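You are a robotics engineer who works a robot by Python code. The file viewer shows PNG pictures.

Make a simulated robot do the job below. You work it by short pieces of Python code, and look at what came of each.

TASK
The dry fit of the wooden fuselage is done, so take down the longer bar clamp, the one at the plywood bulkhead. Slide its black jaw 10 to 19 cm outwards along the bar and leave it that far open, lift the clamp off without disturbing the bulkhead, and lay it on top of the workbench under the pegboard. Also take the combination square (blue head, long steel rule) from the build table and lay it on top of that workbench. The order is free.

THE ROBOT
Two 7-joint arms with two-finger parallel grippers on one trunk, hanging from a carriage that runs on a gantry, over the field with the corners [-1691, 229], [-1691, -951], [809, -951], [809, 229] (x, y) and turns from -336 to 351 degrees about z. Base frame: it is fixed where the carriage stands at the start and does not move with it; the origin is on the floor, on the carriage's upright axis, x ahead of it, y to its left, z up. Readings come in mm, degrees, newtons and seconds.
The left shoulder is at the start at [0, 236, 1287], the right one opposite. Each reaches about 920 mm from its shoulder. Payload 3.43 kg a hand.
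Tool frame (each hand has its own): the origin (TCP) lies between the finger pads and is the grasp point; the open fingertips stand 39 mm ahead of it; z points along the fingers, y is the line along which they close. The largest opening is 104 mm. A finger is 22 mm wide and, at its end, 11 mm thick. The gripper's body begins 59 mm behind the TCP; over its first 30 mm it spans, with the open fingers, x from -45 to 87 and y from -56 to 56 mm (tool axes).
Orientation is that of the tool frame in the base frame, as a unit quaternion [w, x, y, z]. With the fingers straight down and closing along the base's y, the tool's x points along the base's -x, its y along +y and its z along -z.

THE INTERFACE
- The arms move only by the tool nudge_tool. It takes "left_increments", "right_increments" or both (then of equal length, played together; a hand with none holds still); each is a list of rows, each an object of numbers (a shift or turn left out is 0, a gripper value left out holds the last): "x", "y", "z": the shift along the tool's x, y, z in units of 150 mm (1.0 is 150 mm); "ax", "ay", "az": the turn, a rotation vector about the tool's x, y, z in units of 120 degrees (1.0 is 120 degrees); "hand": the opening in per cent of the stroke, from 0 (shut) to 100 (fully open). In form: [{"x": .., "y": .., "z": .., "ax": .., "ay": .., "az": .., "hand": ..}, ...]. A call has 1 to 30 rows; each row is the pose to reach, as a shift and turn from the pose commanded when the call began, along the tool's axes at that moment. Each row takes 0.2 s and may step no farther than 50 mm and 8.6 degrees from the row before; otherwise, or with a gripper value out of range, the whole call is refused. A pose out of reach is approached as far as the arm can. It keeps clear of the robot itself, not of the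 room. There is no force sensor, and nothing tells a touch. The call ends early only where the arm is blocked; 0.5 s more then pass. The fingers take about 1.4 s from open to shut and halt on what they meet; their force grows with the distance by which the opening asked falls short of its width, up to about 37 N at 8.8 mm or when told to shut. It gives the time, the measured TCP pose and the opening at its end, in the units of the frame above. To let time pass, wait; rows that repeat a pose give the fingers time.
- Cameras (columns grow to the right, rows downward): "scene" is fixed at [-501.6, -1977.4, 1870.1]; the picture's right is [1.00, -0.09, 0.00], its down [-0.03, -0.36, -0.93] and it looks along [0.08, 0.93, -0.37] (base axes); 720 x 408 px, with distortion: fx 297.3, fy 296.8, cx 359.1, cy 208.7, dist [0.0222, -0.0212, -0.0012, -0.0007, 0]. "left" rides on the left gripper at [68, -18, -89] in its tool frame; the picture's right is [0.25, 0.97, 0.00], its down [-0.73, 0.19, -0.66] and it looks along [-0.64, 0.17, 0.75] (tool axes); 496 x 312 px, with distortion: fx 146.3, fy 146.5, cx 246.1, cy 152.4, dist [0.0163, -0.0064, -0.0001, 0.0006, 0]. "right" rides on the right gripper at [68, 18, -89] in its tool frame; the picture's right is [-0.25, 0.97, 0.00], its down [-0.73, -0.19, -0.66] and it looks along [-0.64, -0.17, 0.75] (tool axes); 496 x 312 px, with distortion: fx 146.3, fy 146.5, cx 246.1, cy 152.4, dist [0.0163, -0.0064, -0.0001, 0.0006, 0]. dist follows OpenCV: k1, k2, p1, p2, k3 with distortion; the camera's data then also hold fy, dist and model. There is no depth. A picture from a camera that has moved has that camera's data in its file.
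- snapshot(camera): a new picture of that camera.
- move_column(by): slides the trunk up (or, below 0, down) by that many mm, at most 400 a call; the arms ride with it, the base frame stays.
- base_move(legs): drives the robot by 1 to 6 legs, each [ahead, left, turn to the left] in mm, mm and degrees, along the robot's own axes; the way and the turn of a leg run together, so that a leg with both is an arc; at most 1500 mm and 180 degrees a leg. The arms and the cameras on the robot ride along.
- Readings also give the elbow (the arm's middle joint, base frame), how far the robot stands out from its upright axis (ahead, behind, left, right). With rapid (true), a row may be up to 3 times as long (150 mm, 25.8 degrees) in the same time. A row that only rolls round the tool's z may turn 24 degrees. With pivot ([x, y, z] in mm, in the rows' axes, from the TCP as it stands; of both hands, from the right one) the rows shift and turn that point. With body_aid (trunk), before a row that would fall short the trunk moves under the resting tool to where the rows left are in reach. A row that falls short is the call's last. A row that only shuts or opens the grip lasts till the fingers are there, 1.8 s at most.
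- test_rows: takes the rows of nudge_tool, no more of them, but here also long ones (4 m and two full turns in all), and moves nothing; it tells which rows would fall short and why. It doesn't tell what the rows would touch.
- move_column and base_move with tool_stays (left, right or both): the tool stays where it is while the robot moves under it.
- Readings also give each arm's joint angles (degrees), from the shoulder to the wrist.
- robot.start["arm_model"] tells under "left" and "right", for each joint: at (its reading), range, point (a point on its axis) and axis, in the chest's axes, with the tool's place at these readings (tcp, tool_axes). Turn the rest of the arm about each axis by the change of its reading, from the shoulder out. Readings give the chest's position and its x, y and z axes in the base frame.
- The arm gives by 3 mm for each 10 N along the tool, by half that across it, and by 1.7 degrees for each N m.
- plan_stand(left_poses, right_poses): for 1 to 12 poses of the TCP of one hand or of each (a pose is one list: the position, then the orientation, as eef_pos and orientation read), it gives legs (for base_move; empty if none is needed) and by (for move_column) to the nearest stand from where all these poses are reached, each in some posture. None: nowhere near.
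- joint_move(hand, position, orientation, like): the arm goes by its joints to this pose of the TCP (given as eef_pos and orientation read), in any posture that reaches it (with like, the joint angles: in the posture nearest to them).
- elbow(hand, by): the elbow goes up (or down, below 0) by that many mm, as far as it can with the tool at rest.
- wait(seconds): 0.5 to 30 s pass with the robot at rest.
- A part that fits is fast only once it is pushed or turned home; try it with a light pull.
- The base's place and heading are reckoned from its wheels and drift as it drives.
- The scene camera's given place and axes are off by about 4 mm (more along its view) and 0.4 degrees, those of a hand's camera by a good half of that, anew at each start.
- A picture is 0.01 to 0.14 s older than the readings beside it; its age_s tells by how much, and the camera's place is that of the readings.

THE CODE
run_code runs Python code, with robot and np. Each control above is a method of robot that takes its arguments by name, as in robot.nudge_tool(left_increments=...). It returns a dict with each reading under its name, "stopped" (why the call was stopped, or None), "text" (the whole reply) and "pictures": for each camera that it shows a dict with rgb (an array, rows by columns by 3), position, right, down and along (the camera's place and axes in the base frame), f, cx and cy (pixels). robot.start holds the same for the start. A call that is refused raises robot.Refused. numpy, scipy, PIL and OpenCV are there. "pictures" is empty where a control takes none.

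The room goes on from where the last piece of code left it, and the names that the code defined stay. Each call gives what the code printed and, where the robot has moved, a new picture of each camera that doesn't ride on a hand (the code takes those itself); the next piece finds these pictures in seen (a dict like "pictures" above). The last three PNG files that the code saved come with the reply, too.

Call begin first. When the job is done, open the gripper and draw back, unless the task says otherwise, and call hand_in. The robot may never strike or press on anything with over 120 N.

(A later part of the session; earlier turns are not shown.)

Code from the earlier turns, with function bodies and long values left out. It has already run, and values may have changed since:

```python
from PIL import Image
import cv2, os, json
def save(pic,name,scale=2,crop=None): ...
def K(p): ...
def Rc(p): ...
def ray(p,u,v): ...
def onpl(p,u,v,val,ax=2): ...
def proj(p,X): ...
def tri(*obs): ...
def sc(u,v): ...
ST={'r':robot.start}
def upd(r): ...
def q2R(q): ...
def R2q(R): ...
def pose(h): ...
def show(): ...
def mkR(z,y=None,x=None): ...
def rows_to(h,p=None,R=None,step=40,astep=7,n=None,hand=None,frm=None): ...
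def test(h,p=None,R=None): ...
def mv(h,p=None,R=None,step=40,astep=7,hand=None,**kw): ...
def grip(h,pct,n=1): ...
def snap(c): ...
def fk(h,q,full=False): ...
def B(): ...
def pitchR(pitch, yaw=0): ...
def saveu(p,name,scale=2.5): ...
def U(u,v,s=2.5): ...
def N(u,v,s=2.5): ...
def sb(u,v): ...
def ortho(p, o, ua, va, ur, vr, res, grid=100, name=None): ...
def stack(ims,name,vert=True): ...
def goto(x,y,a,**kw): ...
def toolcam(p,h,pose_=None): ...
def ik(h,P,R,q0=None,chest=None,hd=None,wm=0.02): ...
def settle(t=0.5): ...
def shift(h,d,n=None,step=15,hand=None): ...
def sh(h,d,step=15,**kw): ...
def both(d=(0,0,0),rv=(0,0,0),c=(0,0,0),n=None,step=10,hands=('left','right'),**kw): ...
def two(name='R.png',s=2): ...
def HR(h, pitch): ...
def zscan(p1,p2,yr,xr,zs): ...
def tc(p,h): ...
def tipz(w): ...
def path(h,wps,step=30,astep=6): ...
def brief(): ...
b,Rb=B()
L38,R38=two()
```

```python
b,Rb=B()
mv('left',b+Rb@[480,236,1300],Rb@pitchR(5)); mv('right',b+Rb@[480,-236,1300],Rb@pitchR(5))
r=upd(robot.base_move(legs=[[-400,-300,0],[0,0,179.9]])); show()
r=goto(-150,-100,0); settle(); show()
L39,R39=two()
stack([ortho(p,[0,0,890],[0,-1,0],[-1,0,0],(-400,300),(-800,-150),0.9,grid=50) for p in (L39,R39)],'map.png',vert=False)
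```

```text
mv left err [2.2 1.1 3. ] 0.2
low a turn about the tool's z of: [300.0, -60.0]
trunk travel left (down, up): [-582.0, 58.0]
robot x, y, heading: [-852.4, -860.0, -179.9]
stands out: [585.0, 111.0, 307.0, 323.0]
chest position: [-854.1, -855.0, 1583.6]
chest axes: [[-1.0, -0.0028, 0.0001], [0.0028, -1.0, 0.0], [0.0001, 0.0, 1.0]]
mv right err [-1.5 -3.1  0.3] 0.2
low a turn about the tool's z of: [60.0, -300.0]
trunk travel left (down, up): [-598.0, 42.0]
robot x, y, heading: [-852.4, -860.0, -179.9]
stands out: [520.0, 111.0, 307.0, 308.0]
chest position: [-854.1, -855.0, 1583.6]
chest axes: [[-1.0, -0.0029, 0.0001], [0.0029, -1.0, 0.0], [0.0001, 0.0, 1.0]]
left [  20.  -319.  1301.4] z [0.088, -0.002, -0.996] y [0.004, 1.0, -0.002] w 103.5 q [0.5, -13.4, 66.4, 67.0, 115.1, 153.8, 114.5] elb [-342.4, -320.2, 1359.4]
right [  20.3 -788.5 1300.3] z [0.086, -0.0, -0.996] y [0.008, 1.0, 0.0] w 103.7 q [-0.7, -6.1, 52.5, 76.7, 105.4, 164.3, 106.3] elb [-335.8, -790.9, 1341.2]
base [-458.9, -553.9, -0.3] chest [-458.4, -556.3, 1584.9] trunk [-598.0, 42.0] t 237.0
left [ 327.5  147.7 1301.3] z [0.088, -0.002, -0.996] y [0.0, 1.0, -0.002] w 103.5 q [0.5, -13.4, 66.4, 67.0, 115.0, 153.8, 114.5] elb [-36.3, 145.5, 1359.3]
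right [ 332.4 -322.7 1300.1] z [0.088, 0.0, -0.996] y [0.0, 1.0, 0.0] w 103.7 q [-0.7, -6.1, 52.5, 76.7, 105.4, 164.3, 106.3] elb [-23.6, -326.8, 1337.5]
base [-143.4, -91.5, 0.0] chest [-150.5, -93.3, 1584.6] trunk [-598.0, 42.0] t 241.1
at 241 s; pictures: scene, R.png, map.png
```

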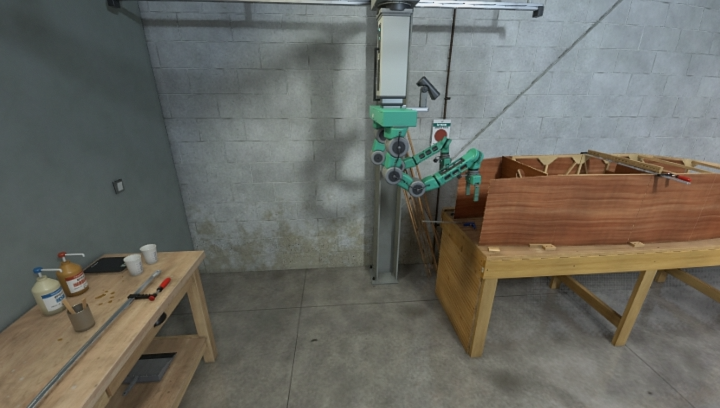

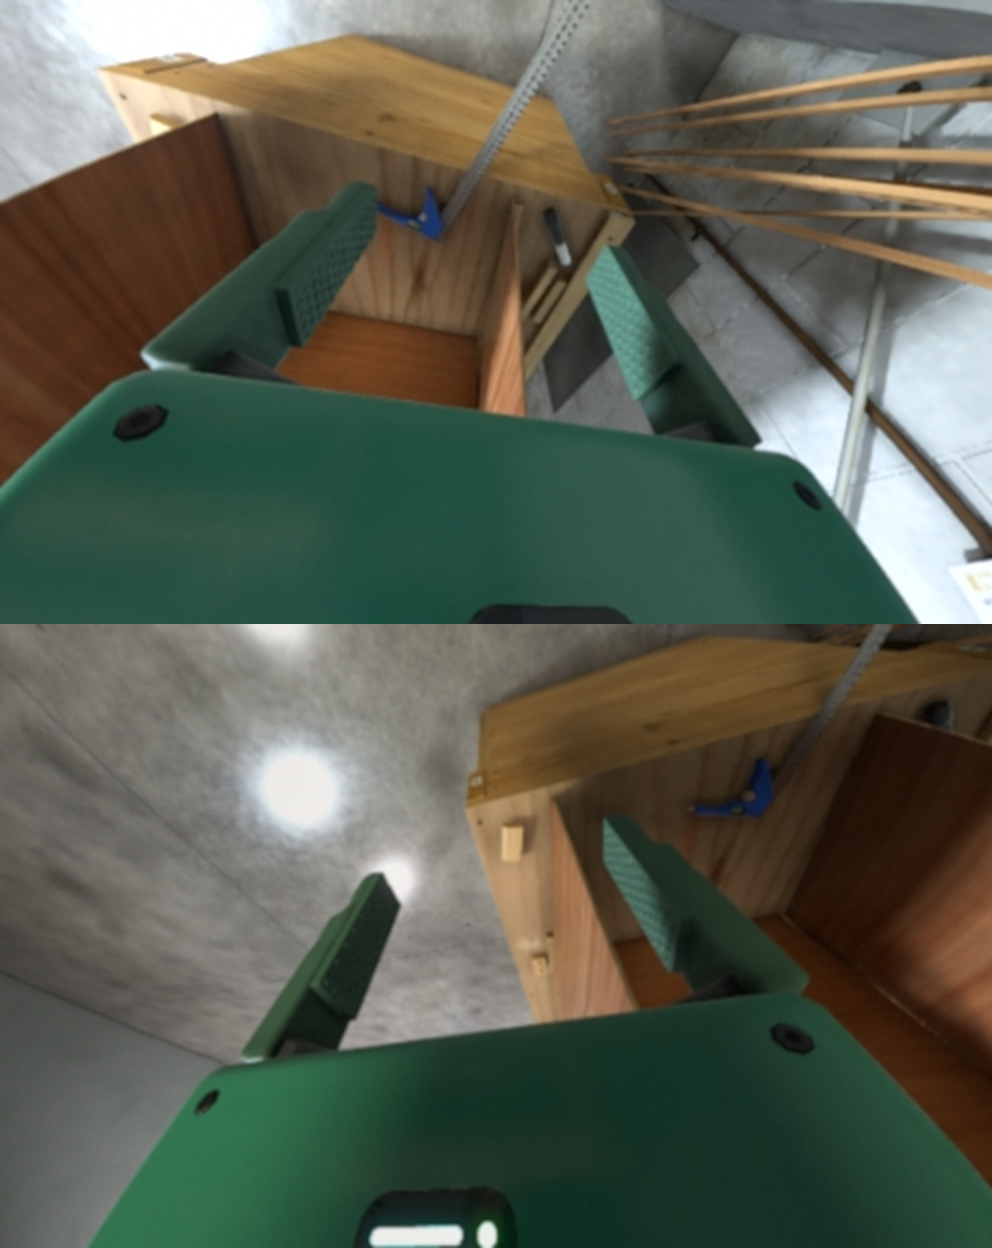

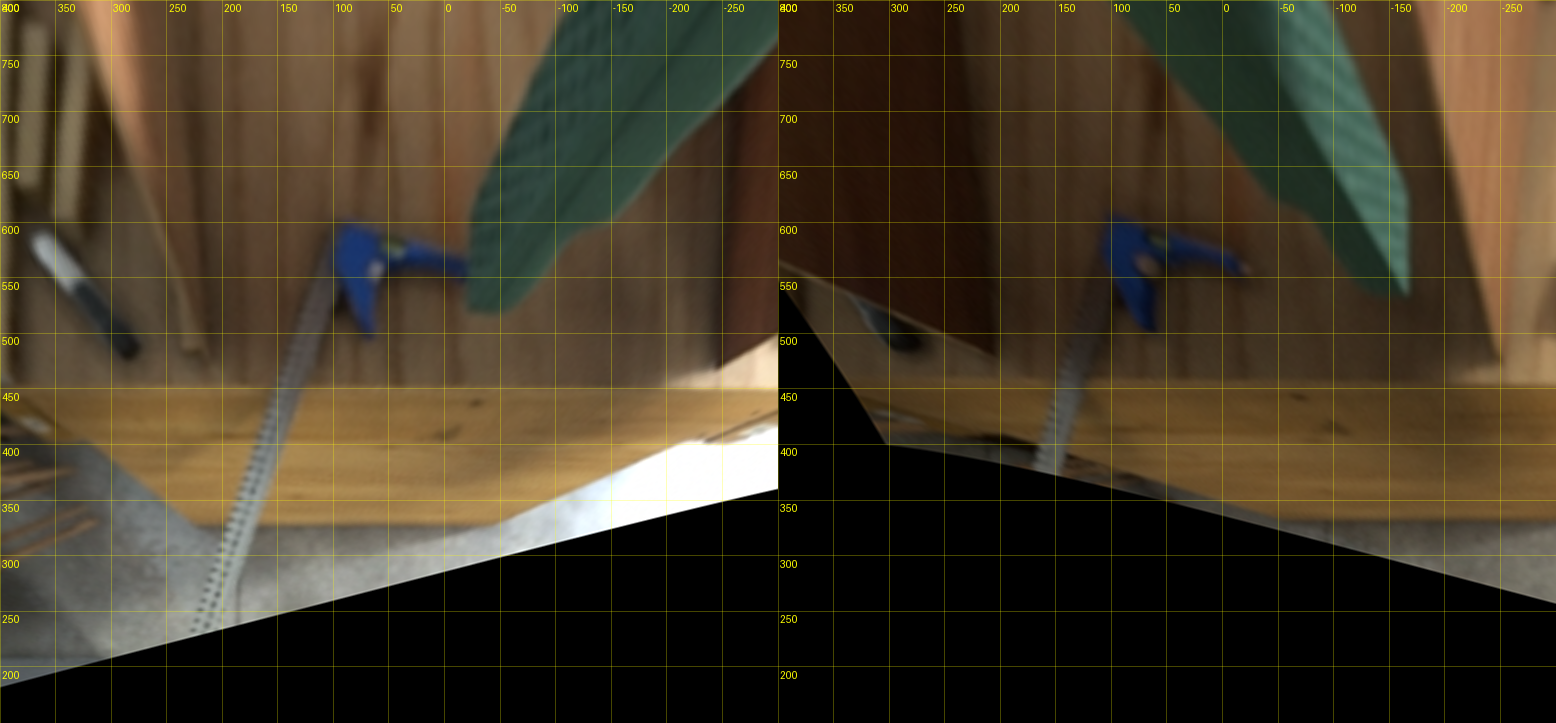

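```python
mv('left',[280,147,1250],pitchR(0)); settle(); La=snap('left')
r=upd(robot.move_column(by=-170)); settle(); Lb=snap('left')
mv('left',[470,90,1060],pitchR(0),step=25); settle(); show(); Lc=snap('left'); save(Lc,'L.png',2.5)
stack([ortho(p,[0,0,890],[0,-1,0],[-1,0,0],(-280,60),(-680,-120),0.65,grid=50) for p in (La,Lb,Lc)],'map.png',vert=False)
```

```text
left [ 469.2   90.1 1058.9] z [-0.002, -0.002, -1.0] y [0.002, 1.0, -0.002] w 103.5 q [-4.9, 32.6, 26.8, 42.7, 134.5, 127.9, 139.3] elb [94.0, 120.9, 1231.8]
right [ 331.5 -323.9 1130.4] z [0.088, 0.0, -0.996] y [0.0, 1.0, 0.0] w 103.7 q [-0.7, -5.3, 50.5, 78.1, 105.0, 164.7, 105.9] elb [-20.4, -328.8, 1169.6]
base [-143.4, -91.5, 0.0] chest [-149.4, -93.6, 1416.5] trunk [-428.0, 212.0] t 249.0
at 249 s; pictures: scene, L.png, map.png
```

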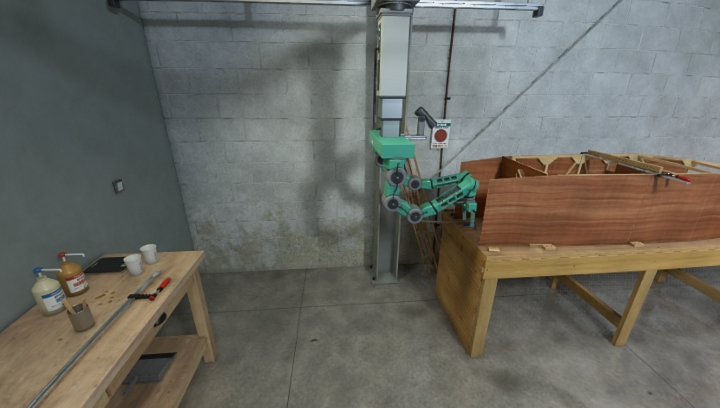

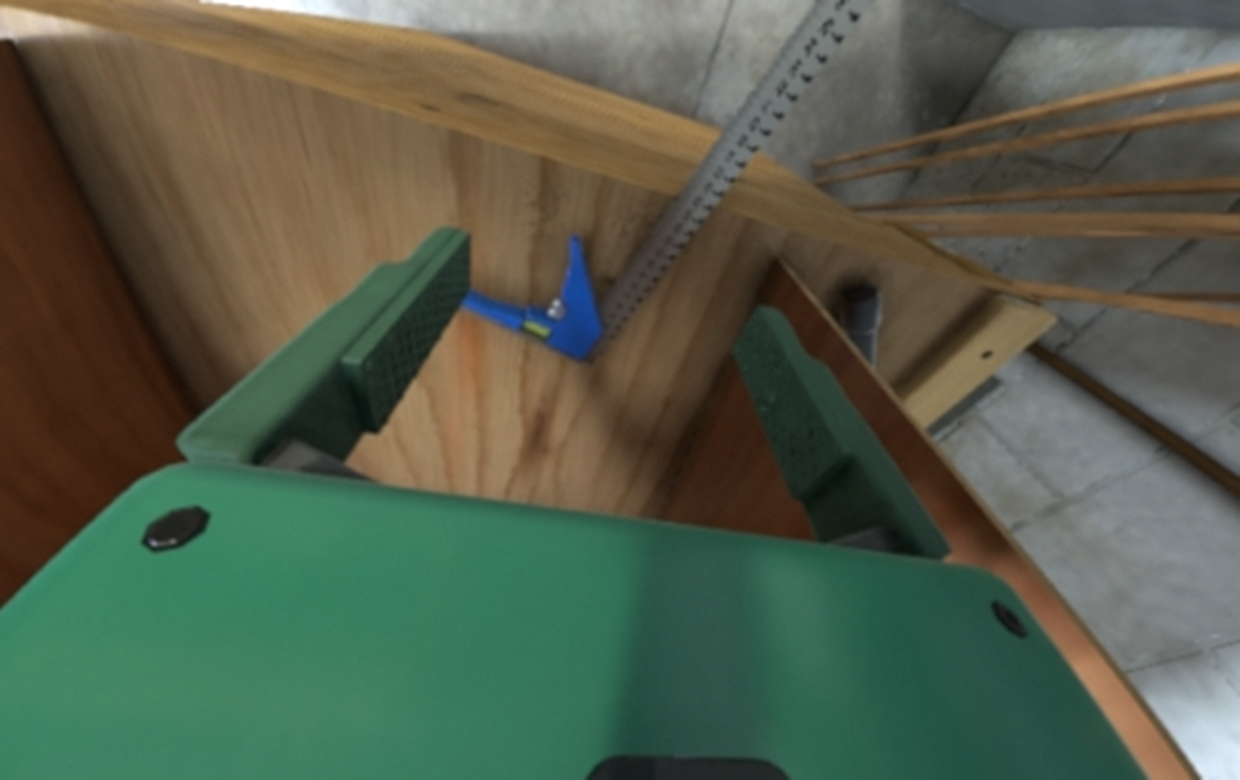

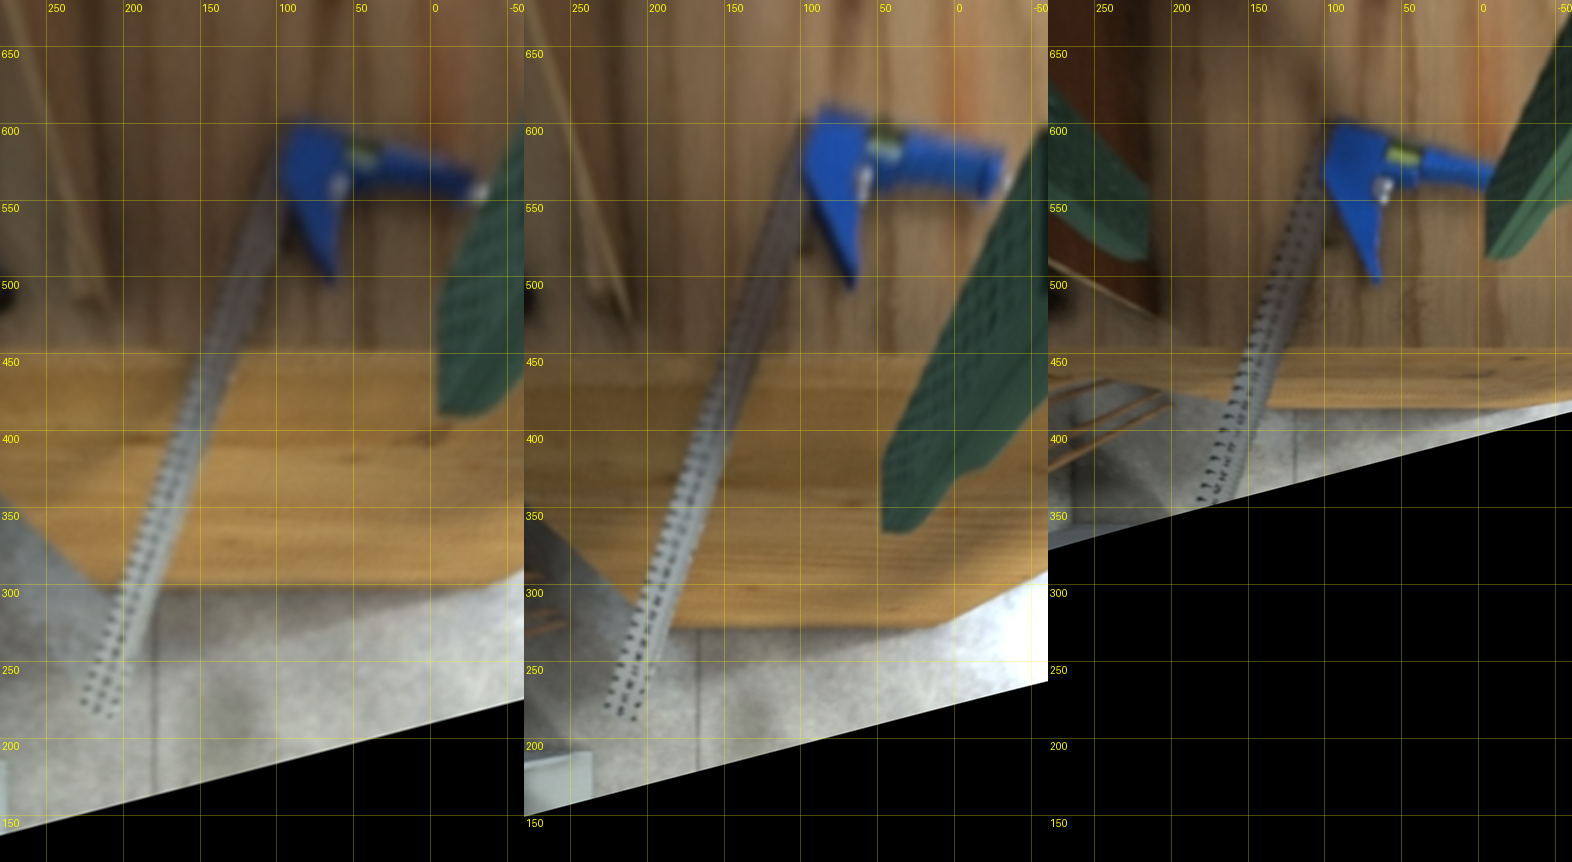

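```python
RS=pitchR(0,-18.3)
mv('left',[430,150,990],RS,step=20); settle(); Ld=snap('left')
mv('left',[420,30,990],RS,step=20); settle(); Le=snap('left')
mv('left',[500,110,990],RS,step=20); settle(); Lf=snap('left'); show()
stack([Image.fromarray(p['rgb']).resize((992,624),Image.LANCZOS) for p in (Ld,Le)],'L.png'); save(Lf,'R.png',2.5)
stack([ortho(p,[0,0,888],[0,-1,0],[-1,0,0],(-240,40),(-640,-320),0.53,grid=20) for p in (Ld,Le,Lf)],'map.png',vert=False)
```

```text
left [499.7 110.1 990.2] z [0.004, -0.003, -1.0] y [0.314, 0.949, -0.001] w 103.5 q [-2.8, 46.3, 11.5, 30.7, 146.0, 107.1, 130.2] elb [122.1, 129.7, 1247.9]
right [ 331.4 -323.9 1130.4] z [0.088, 0.0, -0.996] y [0.0, 1.0, 0.0] w 103.7 q [-0.7, -5.3, 50.5, 78.1, 105.0, 164.7, 105.9] elb [-20.4, -328.8, 1169.6]
base [-143.4, -91.5, 0.0] chest [-149.4, -93.6, 1416.5] trunk [-428.0, 212.0] t 256.0
at 256 s; pictures: scene, L.png, R.png, map.png
```

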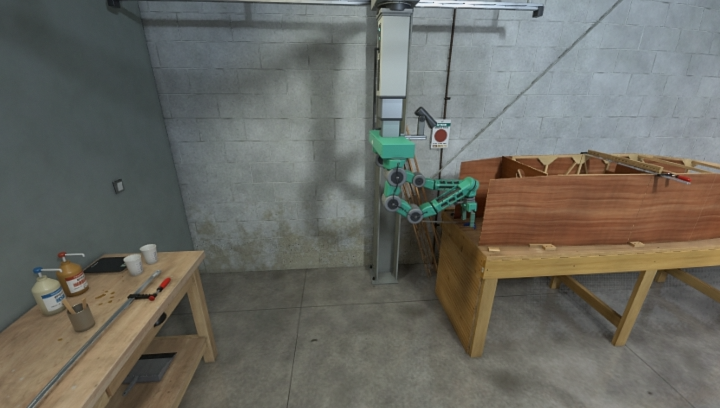

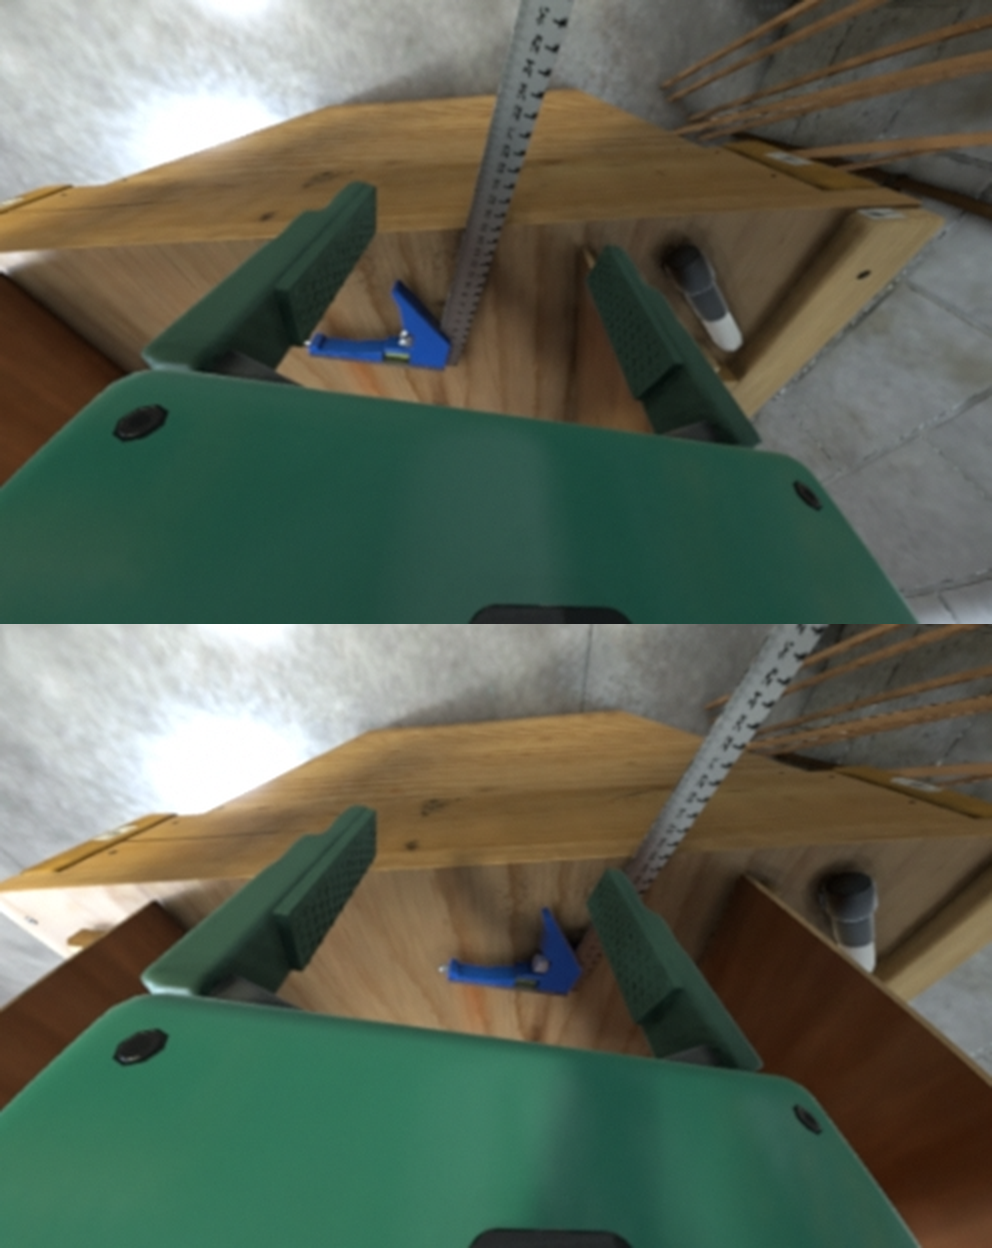

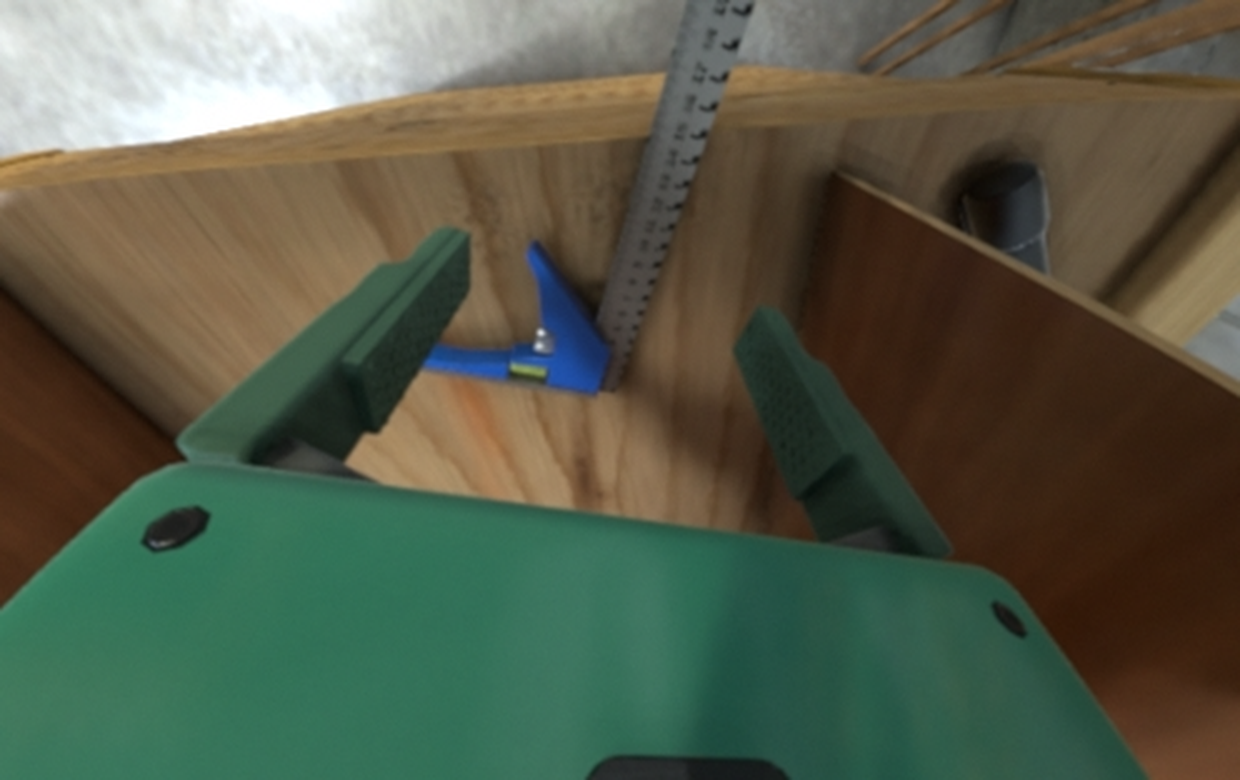

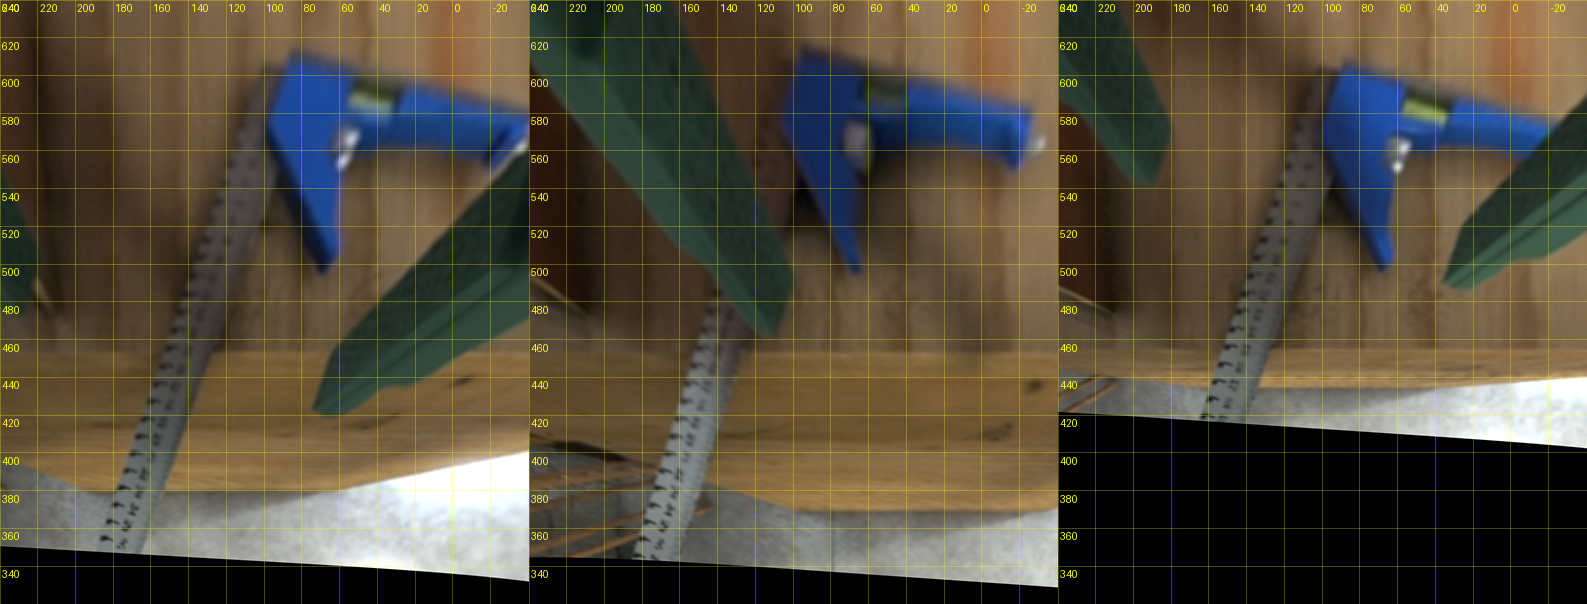

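```python
def zscan2(p1,p2,o,ua,va,ur,vr,zs,s1=1.0,s2=8,ch='g'):
    out=[]
    for z in zs:
        ims=[np.array(ortho(p,[o[0],o[1],z],ua,va,ur,vr,0.5,grid=0)).astype('f4') for p in (p1,p2)]
        a,b=[np.log(i.mean(2)+5) for i in ims]
        a=cv2.GaussianBlur(a,(0,0),s1*2)-cv2.GaussianBlur(a,(0,0),s2*2); b=cv2.GaussianBlur(b,(0,0),s1*2)-cv2.GaussianBlur(b,(0,0),s2*2)
        out.append(float((a*b).sum()/np.sqrt((a*a).sum()*(b*b).sum())))
    print(zs[int(np.argmax(out))],[round(o,2) for o in out])
zs=np.arange(872,900,2)
e1=np.array([0.949,-0.314,0]);e2=np.array([0.314,0.949,0])
print('table')
zscan2(Ld,Le,[0,0],[0,1,0],[1,0,0],(-20,140),(630,670),zs)
zscan2(Lf,Le,[0,0],[0,1,0],[1,0,0],(-20,140),(630,670),zs)
zscan2(Lf,Le,[0,0],[0,1,0],[1,0,0],(40,90),(458,490),zs)
zscan2(Lc,Le,[0,0],[0,1,0],[1,0,0],(-20,90),(458,490),zs)
print('rule')
zscan2(Ld,Le,[400,157],e1,e2,(-40,50),(-12,12),zs,1,4)
zscan2(Ld,Lf,[470,134],e1,e2,(-40,50),(-12,12),zs,1,4)
zscan2(Le,Lf,[450,140],e1,e2,(-25,25),(-12,12),zs,1,4)
zscan2(Ld,Lc,[430,147],e1,e2,(-50,50),(-12,12),zs,1,4)
def D(u,v): return ((u+.5)/2-.5,(v%624+.5)/2-.5)
print('side bottom',tri((Le,*D(747,876)),(Lf,*N(836,173)),(Ld,*D(585,250))))
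print('head corner',tri((Le,*D(569,995)),(Lf,*N(598,394)),(Ld,*D(446,369))))
print('arm tip',tri((Le,*D(546,909)),(Lf,*N(533,241)),(Ld,*D(398,281))))
print('side edge',onpl(Lf,*N(1239,393),478,0),onpl(Le,*D(991,1083),478,0))
ims=[ortho(p,[490,127,888],e1,-e2,(-130,130),(-45,70),0.2,grid=10) for p in (Ld,Le,Lf)]
stack(ims,'map.png')
```

```text
table
880 [0.2, 0.29, 0.5, 0.73, 0.84, 0.8, 0.68, 0.54, 0.37, 0.21, 0.09, -0.0, -0.07, -0.12]
882 [0.3, 0.44, 0.63, 0.8, 0.89, 0.93, 0.91, 0.85, 0.74, 0.61, 0.48, 0.34, 0.23, 0.12]
884 [0.37, 0.44, 0.53, 0.7, 0.87, 0.95, 0.97, 0.91, 0.77, 0.57, 0.36, 0.19, 0.06, -0.02]
888 [0.43, 0.46, 0.52, 0.62, 0.72, 0.78, 0.81, 0.83, 0.83, 0.82, 0.79, 0.75, 0.71, 0.65]
rule
884 [0.03, 0.05, 0.08, 0.18, 0.36, 0.51, 0.56, 0.53, 0.4, 0.2, 0.08, 0.07, 0.12, 0.16]
886 [0.19, 0.19, 0.23, 0.34, 0.5, 0.67, 0.83, 0.92, 0.9, 0.75, 0.5, 0.22, -0.03, -0.18]
886 [-0.25, -0.33, -0.36, -0.3, -0.11, 0.2, 0.56, 0.8, 0.75, 0.49, 0.19, -0.02, -0.15, -0.22]
884 [0.03, 0.17, 0.35, 0.54, 0.71, 0.83, 0.89, 0.86, 0.74, 0.53, 0.26, -0.01, -0.21, -0.34]
side bottom (array([475.5, 212.7, 889. ]), [0.1, 0.8, 0.8])
head corner (array([591.8,  93.1, 903.5]), [0.7, 0.8, 0.8])
arm tip (array([496.9,  68. , 887.3]), [0.3, 0.6, 0.6])
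side edge [ 478.   216.9 1032.4] [ 478.   215.5 1033.5]
at 256 s; pictures: map.png
```

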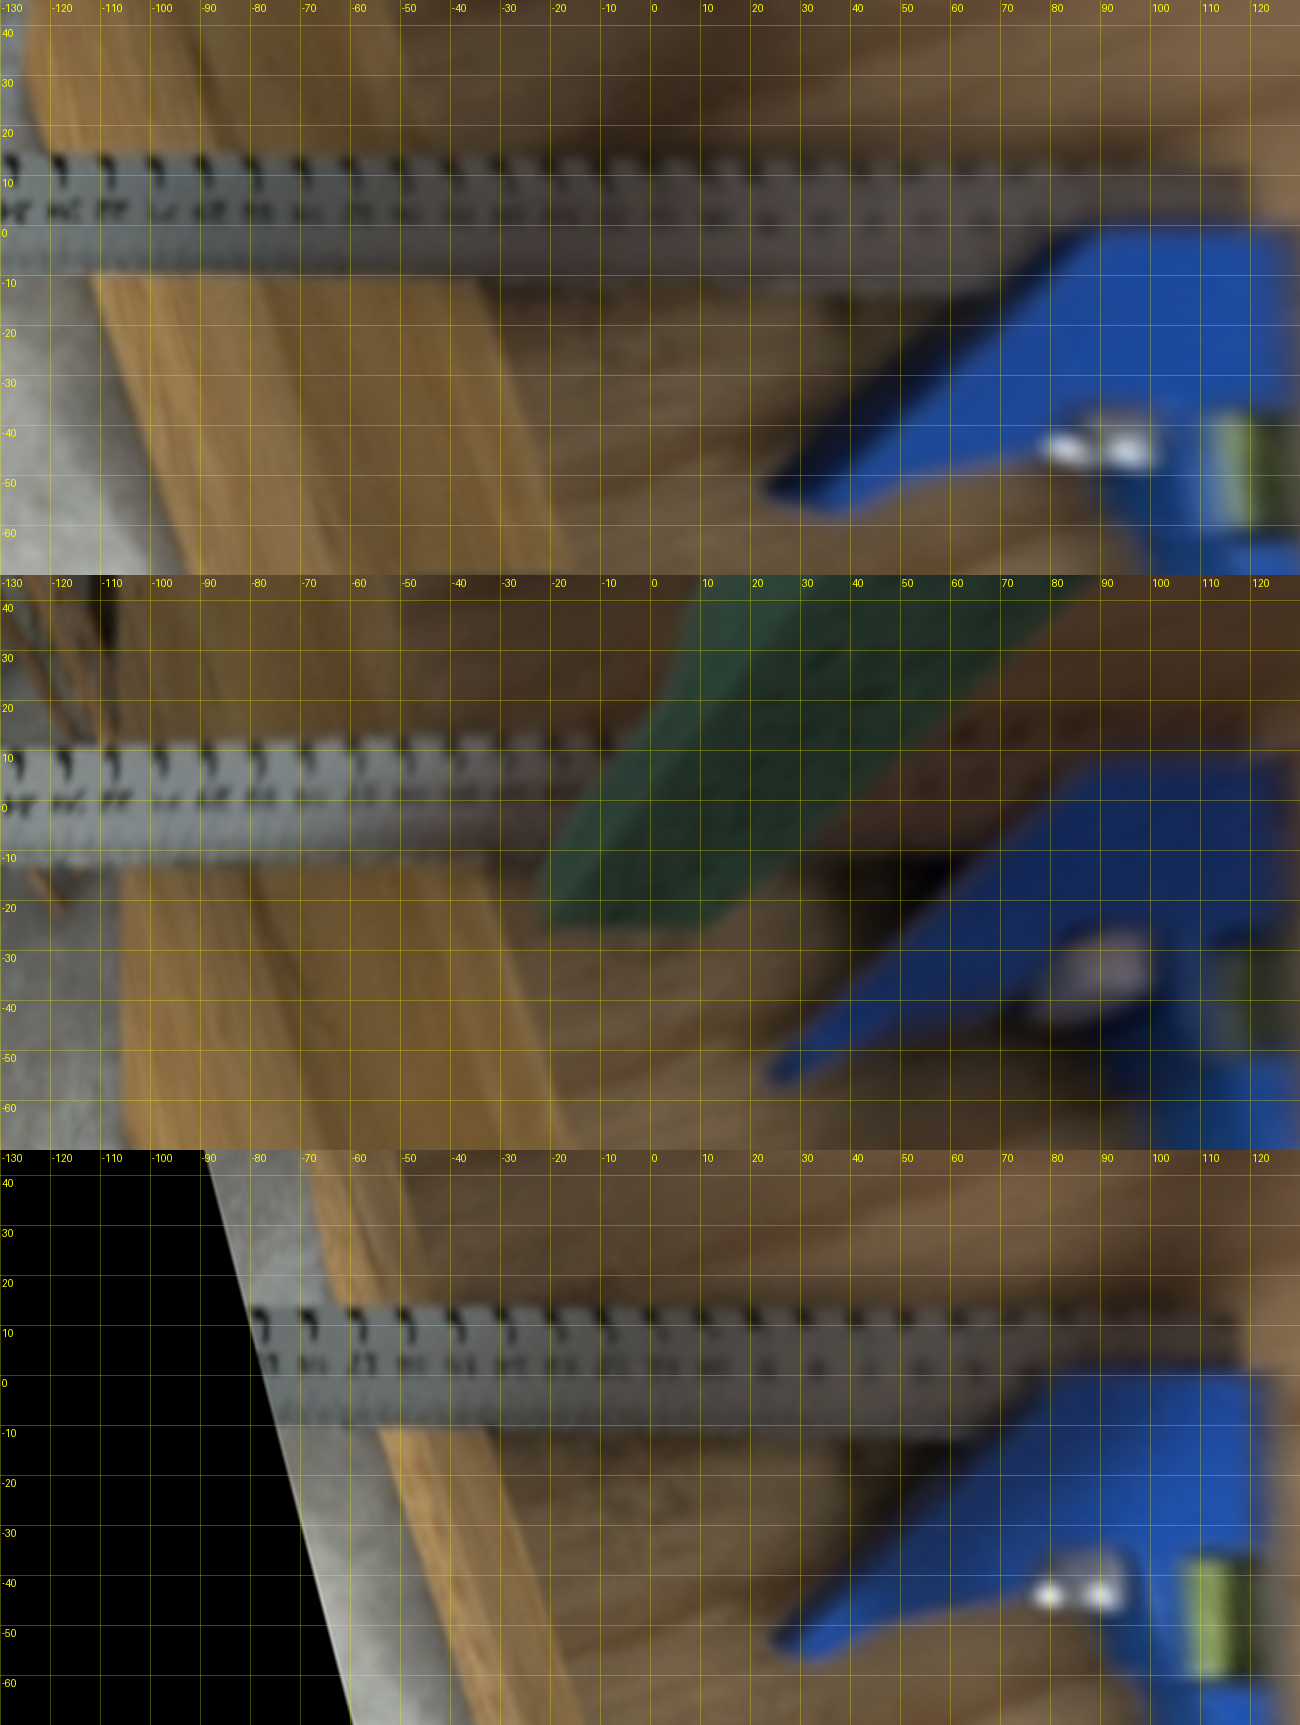

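```python
grip('left',38)
r=upd(robot.move_column(by=-140,tool_stays='left')); settle(); show()
G=np.array([490,127,0])+18*e1+0.5*e2
RS=pitchR(0,-18.8)
mv('left',[G[0],G[1],935],RS,step=12); settle(); show()
Lg=snap('left'); save(Lg,'L.png',2.5)
P,R=pose('left')
ortho(Lg,[P[0],P[1],888],e1,-e2,(-100,110),(-50,70),0.2,grid=10,name='map.png')
```

```text
left width 39.1
left [498.7 111.6 991.1] z [0.004, -0.003, -1.0] y [0.314, 0.949, -0.001] w 39.1 q [-2.7, 42.9, 19.9, 35.5, 138.3, 121.6, 122.5] elb [121.9, 130.2, 1187.1]
right [ 330.7 -322.6 1046.7] z [0.088, 0.0, -0.996] y [0.0, 1.0, 0.0] w 103.7 q [-0.7, -3.2, 44.1, 82.1, 106.4, 163.3, 107.2] elb [-24.8, -327.3, 1085.1]
base [-143.4, -91.5, 0.0] chest [-149.5, -93.9, 1347.4] trunk [-359.0, 281.0] t 262.6
left [507.9 120.1 934.8] z [0.006, -0.001, -1.0] y [0.324, 0.946, 0.001] w 39.1 q [-1.9, 49.4, 9.7, 30.3, 145.3, 108.5, 128.1] elb [130.5, 131.6, 1191.0]
right [ 330.7 -322.6 1046.7] z [0.088, 0.0, -0.996] y [0.0, 1.0, 0.0] w 103.7 q [-0.7, -3.2, 44.1, 82.1, 106.4, 163.3, 107.3] elb [-24.8, -327.3, 1085.1]
base [-143.4, -91.5, 0.0] chest [-149.5, -93.9, 1347.4] trunk [-359.0, 281.0] t 264.6
at 265 s; pictures: scene, L.png, map.png
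```

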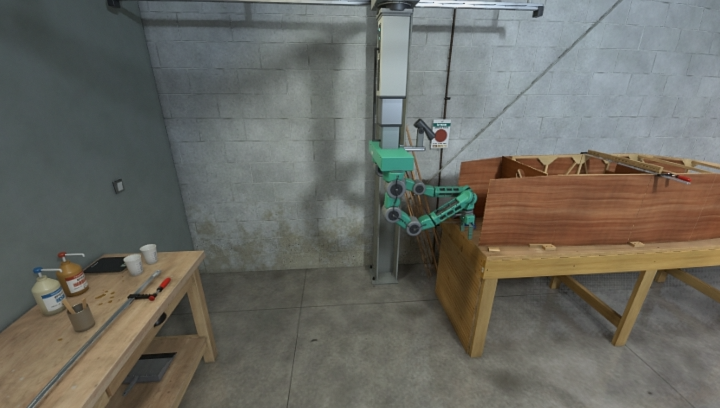

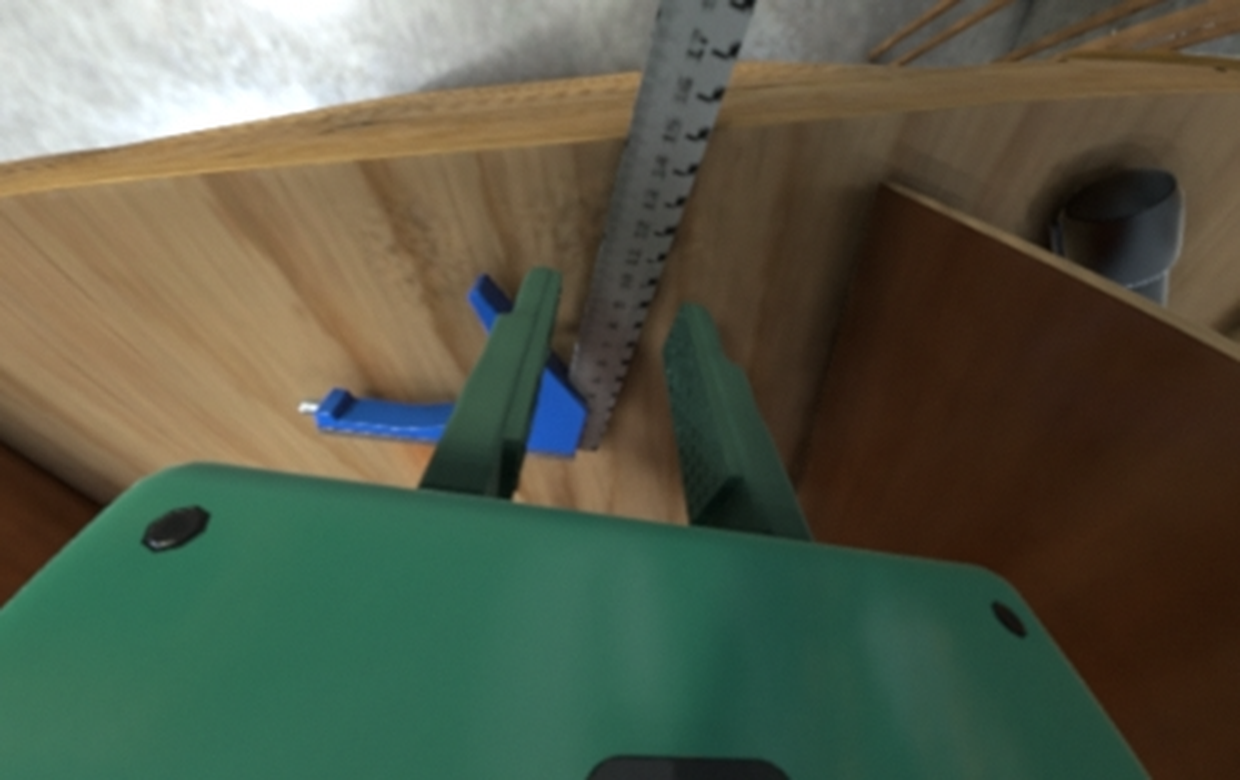

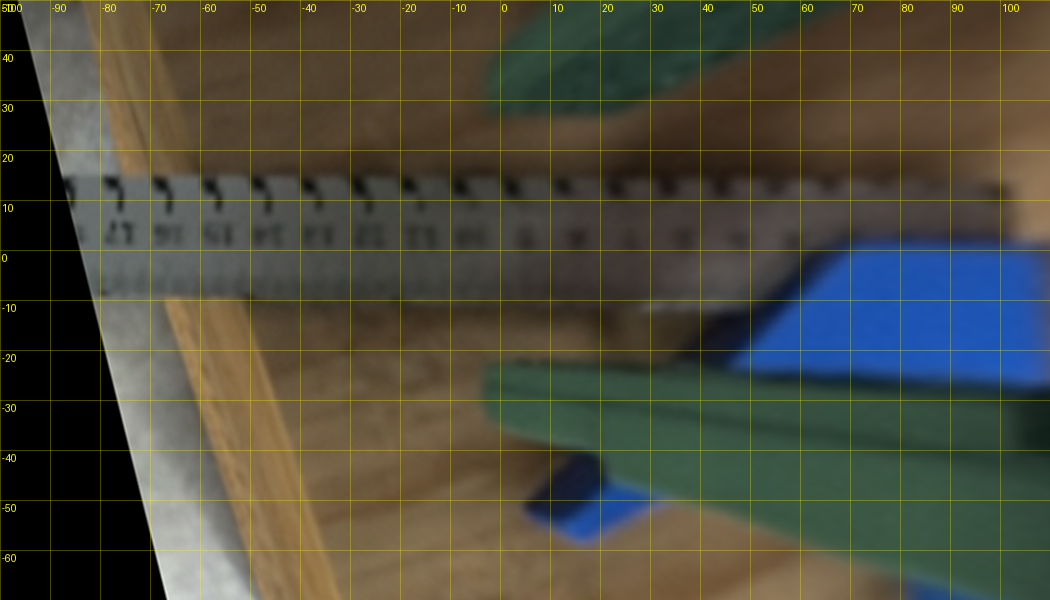

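```python
def bl(h='left'):
    p,R=pose(h); print(p,np.round(R[:,2],3).tolist(),ST['r'][h+'_width'])
r=robot.test_rows(left_increments=shift('left',[0,0,-31],n=4)); print(r['text'])
sh('left',1.8*e2+[0,0,-23],step=5); settle(); bl()
grip('left',28); settle(); bl()
for i in range(3):
    sh('left',[0,0,-2]); settle(); bl()
Lh=snap('left'); save(Lh,'L.png',2.5)
```

```text
every row is in reach
[508.  123.1 911.8] [0.004, -0.001, -1.0] 39.1
left width 29.0
[508.  123.1 911.8] [0.004, -0.001, -1.0] 29.0
[508.2 123.7 909.6] [0.002, -0.0, -1.0] 29.0
[509.1 123.9 907.3] [0.002, -0.0, -1.0] 29.0
[507.3 123.6 906. ] [0.0, 0.0, -1.0] 29.0
at 271 s; pictures: scene, L.png
```

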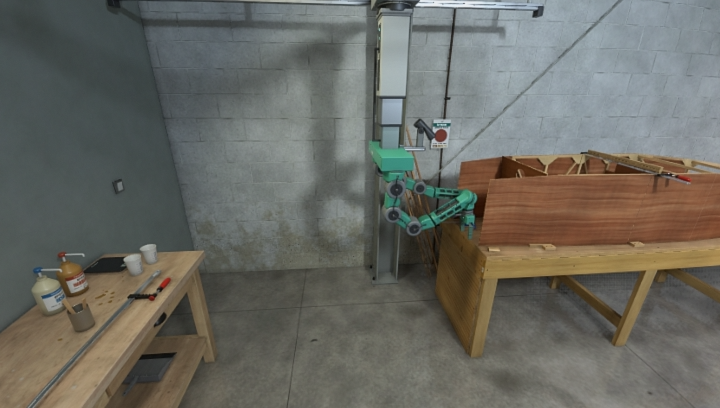

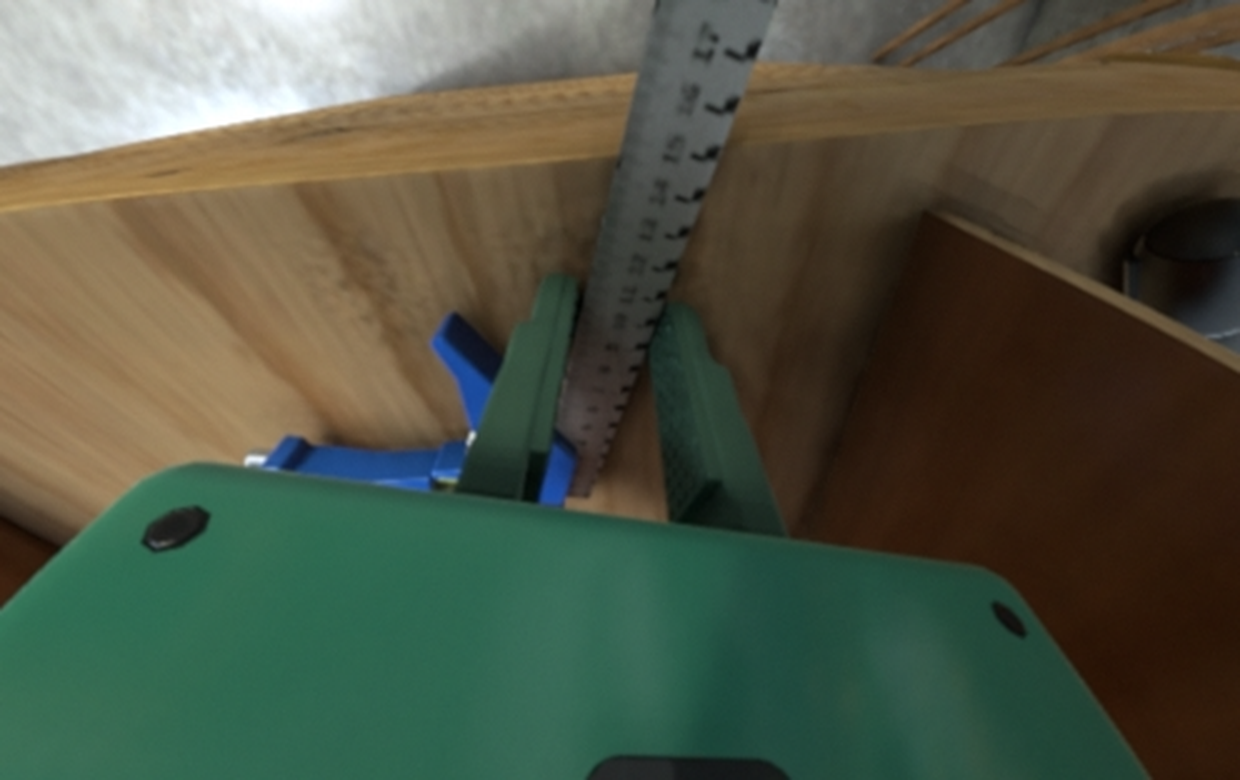

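```python
sh('left',[0,0,-1.5]); settle(); bl()
grip('left',0); settle(); bl()
Li=snap('left')
sh('left',[0,0,15],step=2.5); settle(1); bl()
Lj=snap('left')
stack([Image.fromarray(p['rgb']).resize((992,624),Image.LANCZOS) for p in (Li,Lj)],'L.png')
save(snap('scene'),'scene.png',8,(400,180,520,260))
```

```text
[509.  123.3 906.7] [0.0, 0.0, -1.0] 29.0
left width 25.0
[509.8 124.6 904. ] [-0.002, 0.0, -1.0] 24.8
[508.3 123.3 918.4] [0.0, 0.002, -1.0] 24.8
at 276 s; pictures: scene, L.png, scene.png
```

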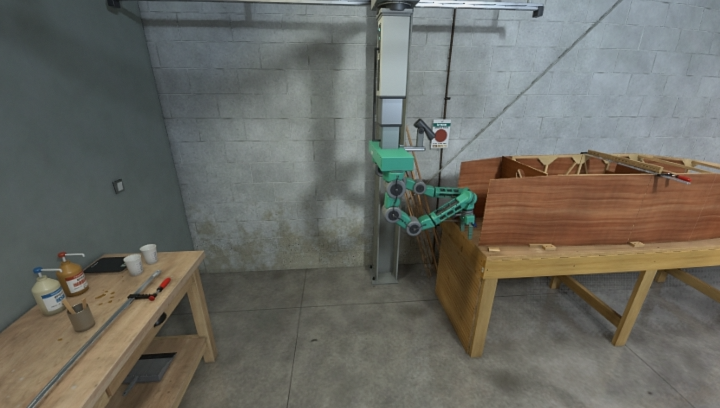

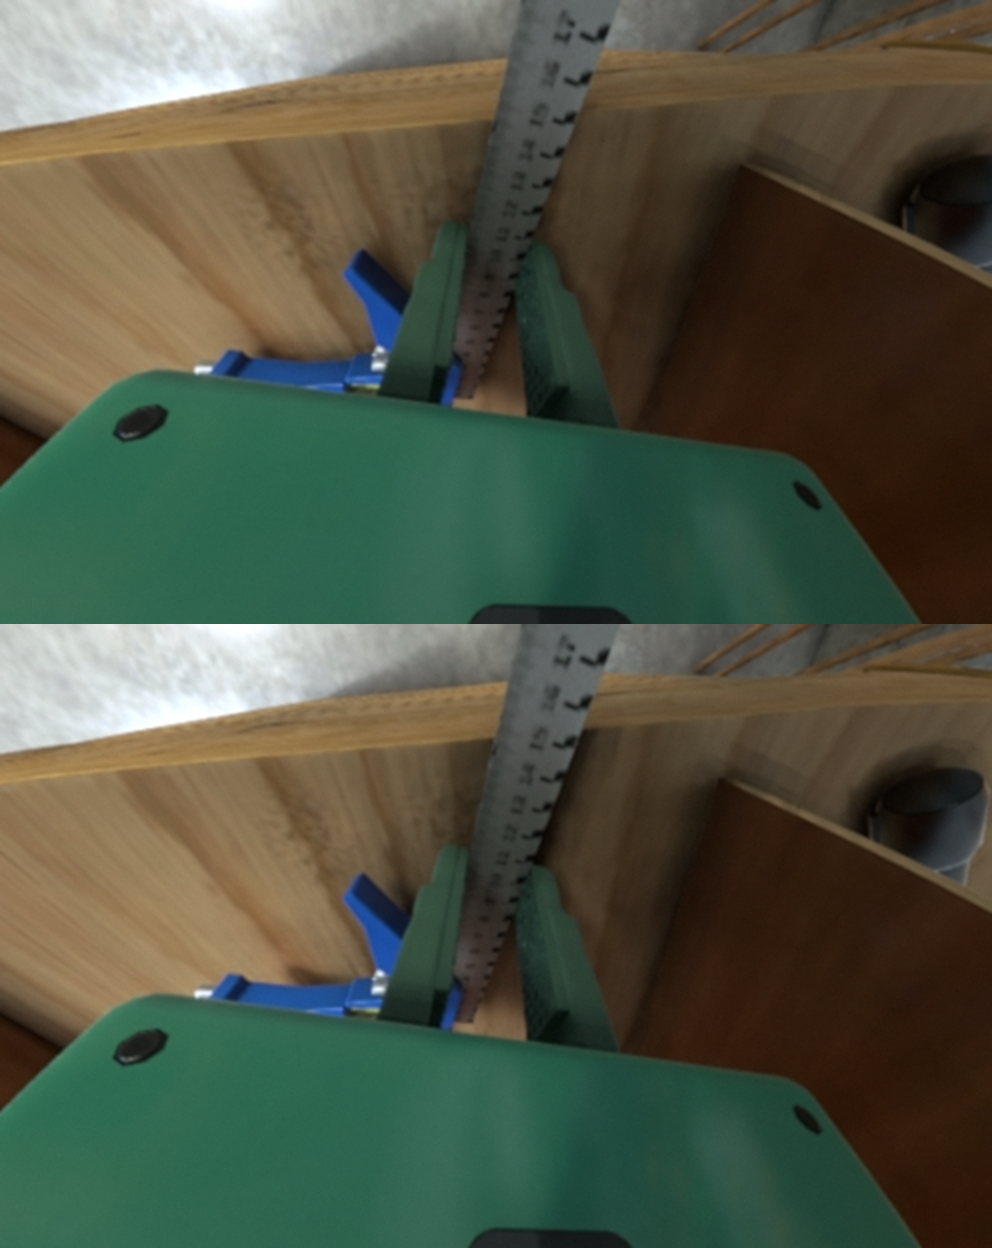

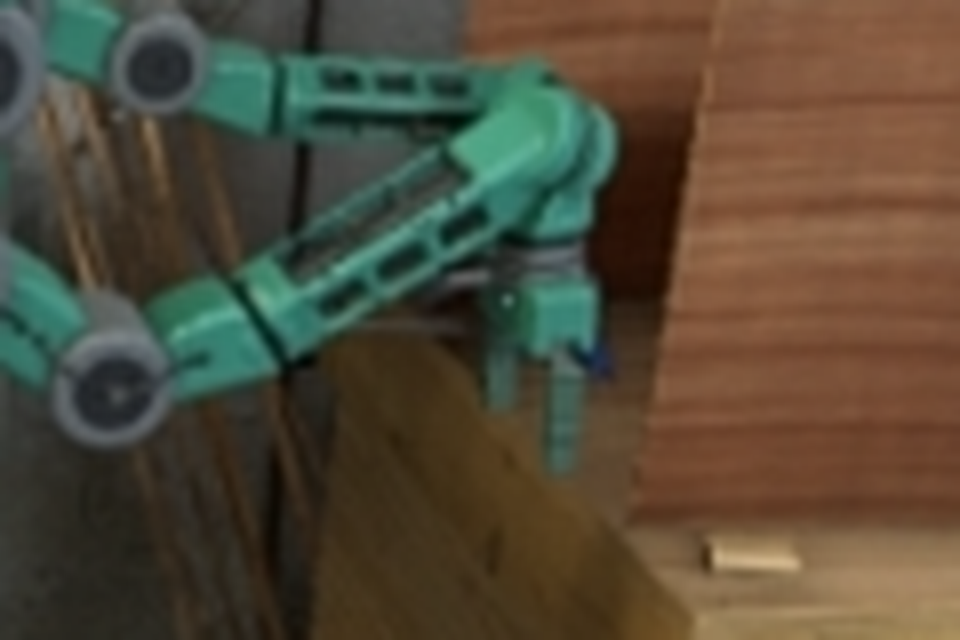

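```python
sh('left',[0,-6,25],step=4); settle(3); bl(); Lk=snap('left')
sh('left',[-20,-25,60],step=8); settle(); bl()
r=upd(robot.move_column(by=60)); settle(); bl()
Ll=snap('left')
stack([Image.fromarray(p['rgb']).resize((992,624),Image.LANCZOS) for p in (Lk,Ll)],'L.png'); show()
```

```text
[507.1 116.7 942.5] [0.002, 0.002, -1.0] 24.8
[ 486.4   92.6 1003.1] [0.002, 0.002, -1.0] 24.8
[ 487.8   92.5 1063.7] [0.002, 0.002, -1.0] 24.8
left [ 487.8   92.5 1063.7] z [0.002, 0.002, -1.0] y [0.324, 0.946, 0.002] w 24.8 q [-4.5, 38.8, 24.2, 38.5, 134.9, 126.8, 120.6] elb [113.2, 122.5, 1242.7]
right [ 331.  -322.7 1107.2] z [0.088, 0.0, -0.996] y [0.0, 1.0, 0.0] w 103.7 q [-0.7, -3.4, 44.5, 81.8, 106.4, 163.2, 107.3] elb [-24.0, -325.0, 1147.4]
base [-143.4, -91.5, 0.0] chest [-150.3, -93.6, 1406.1] trunk [-419.0, 221.0] t 285.3
at 285 s; pictures: scene, L.png
```

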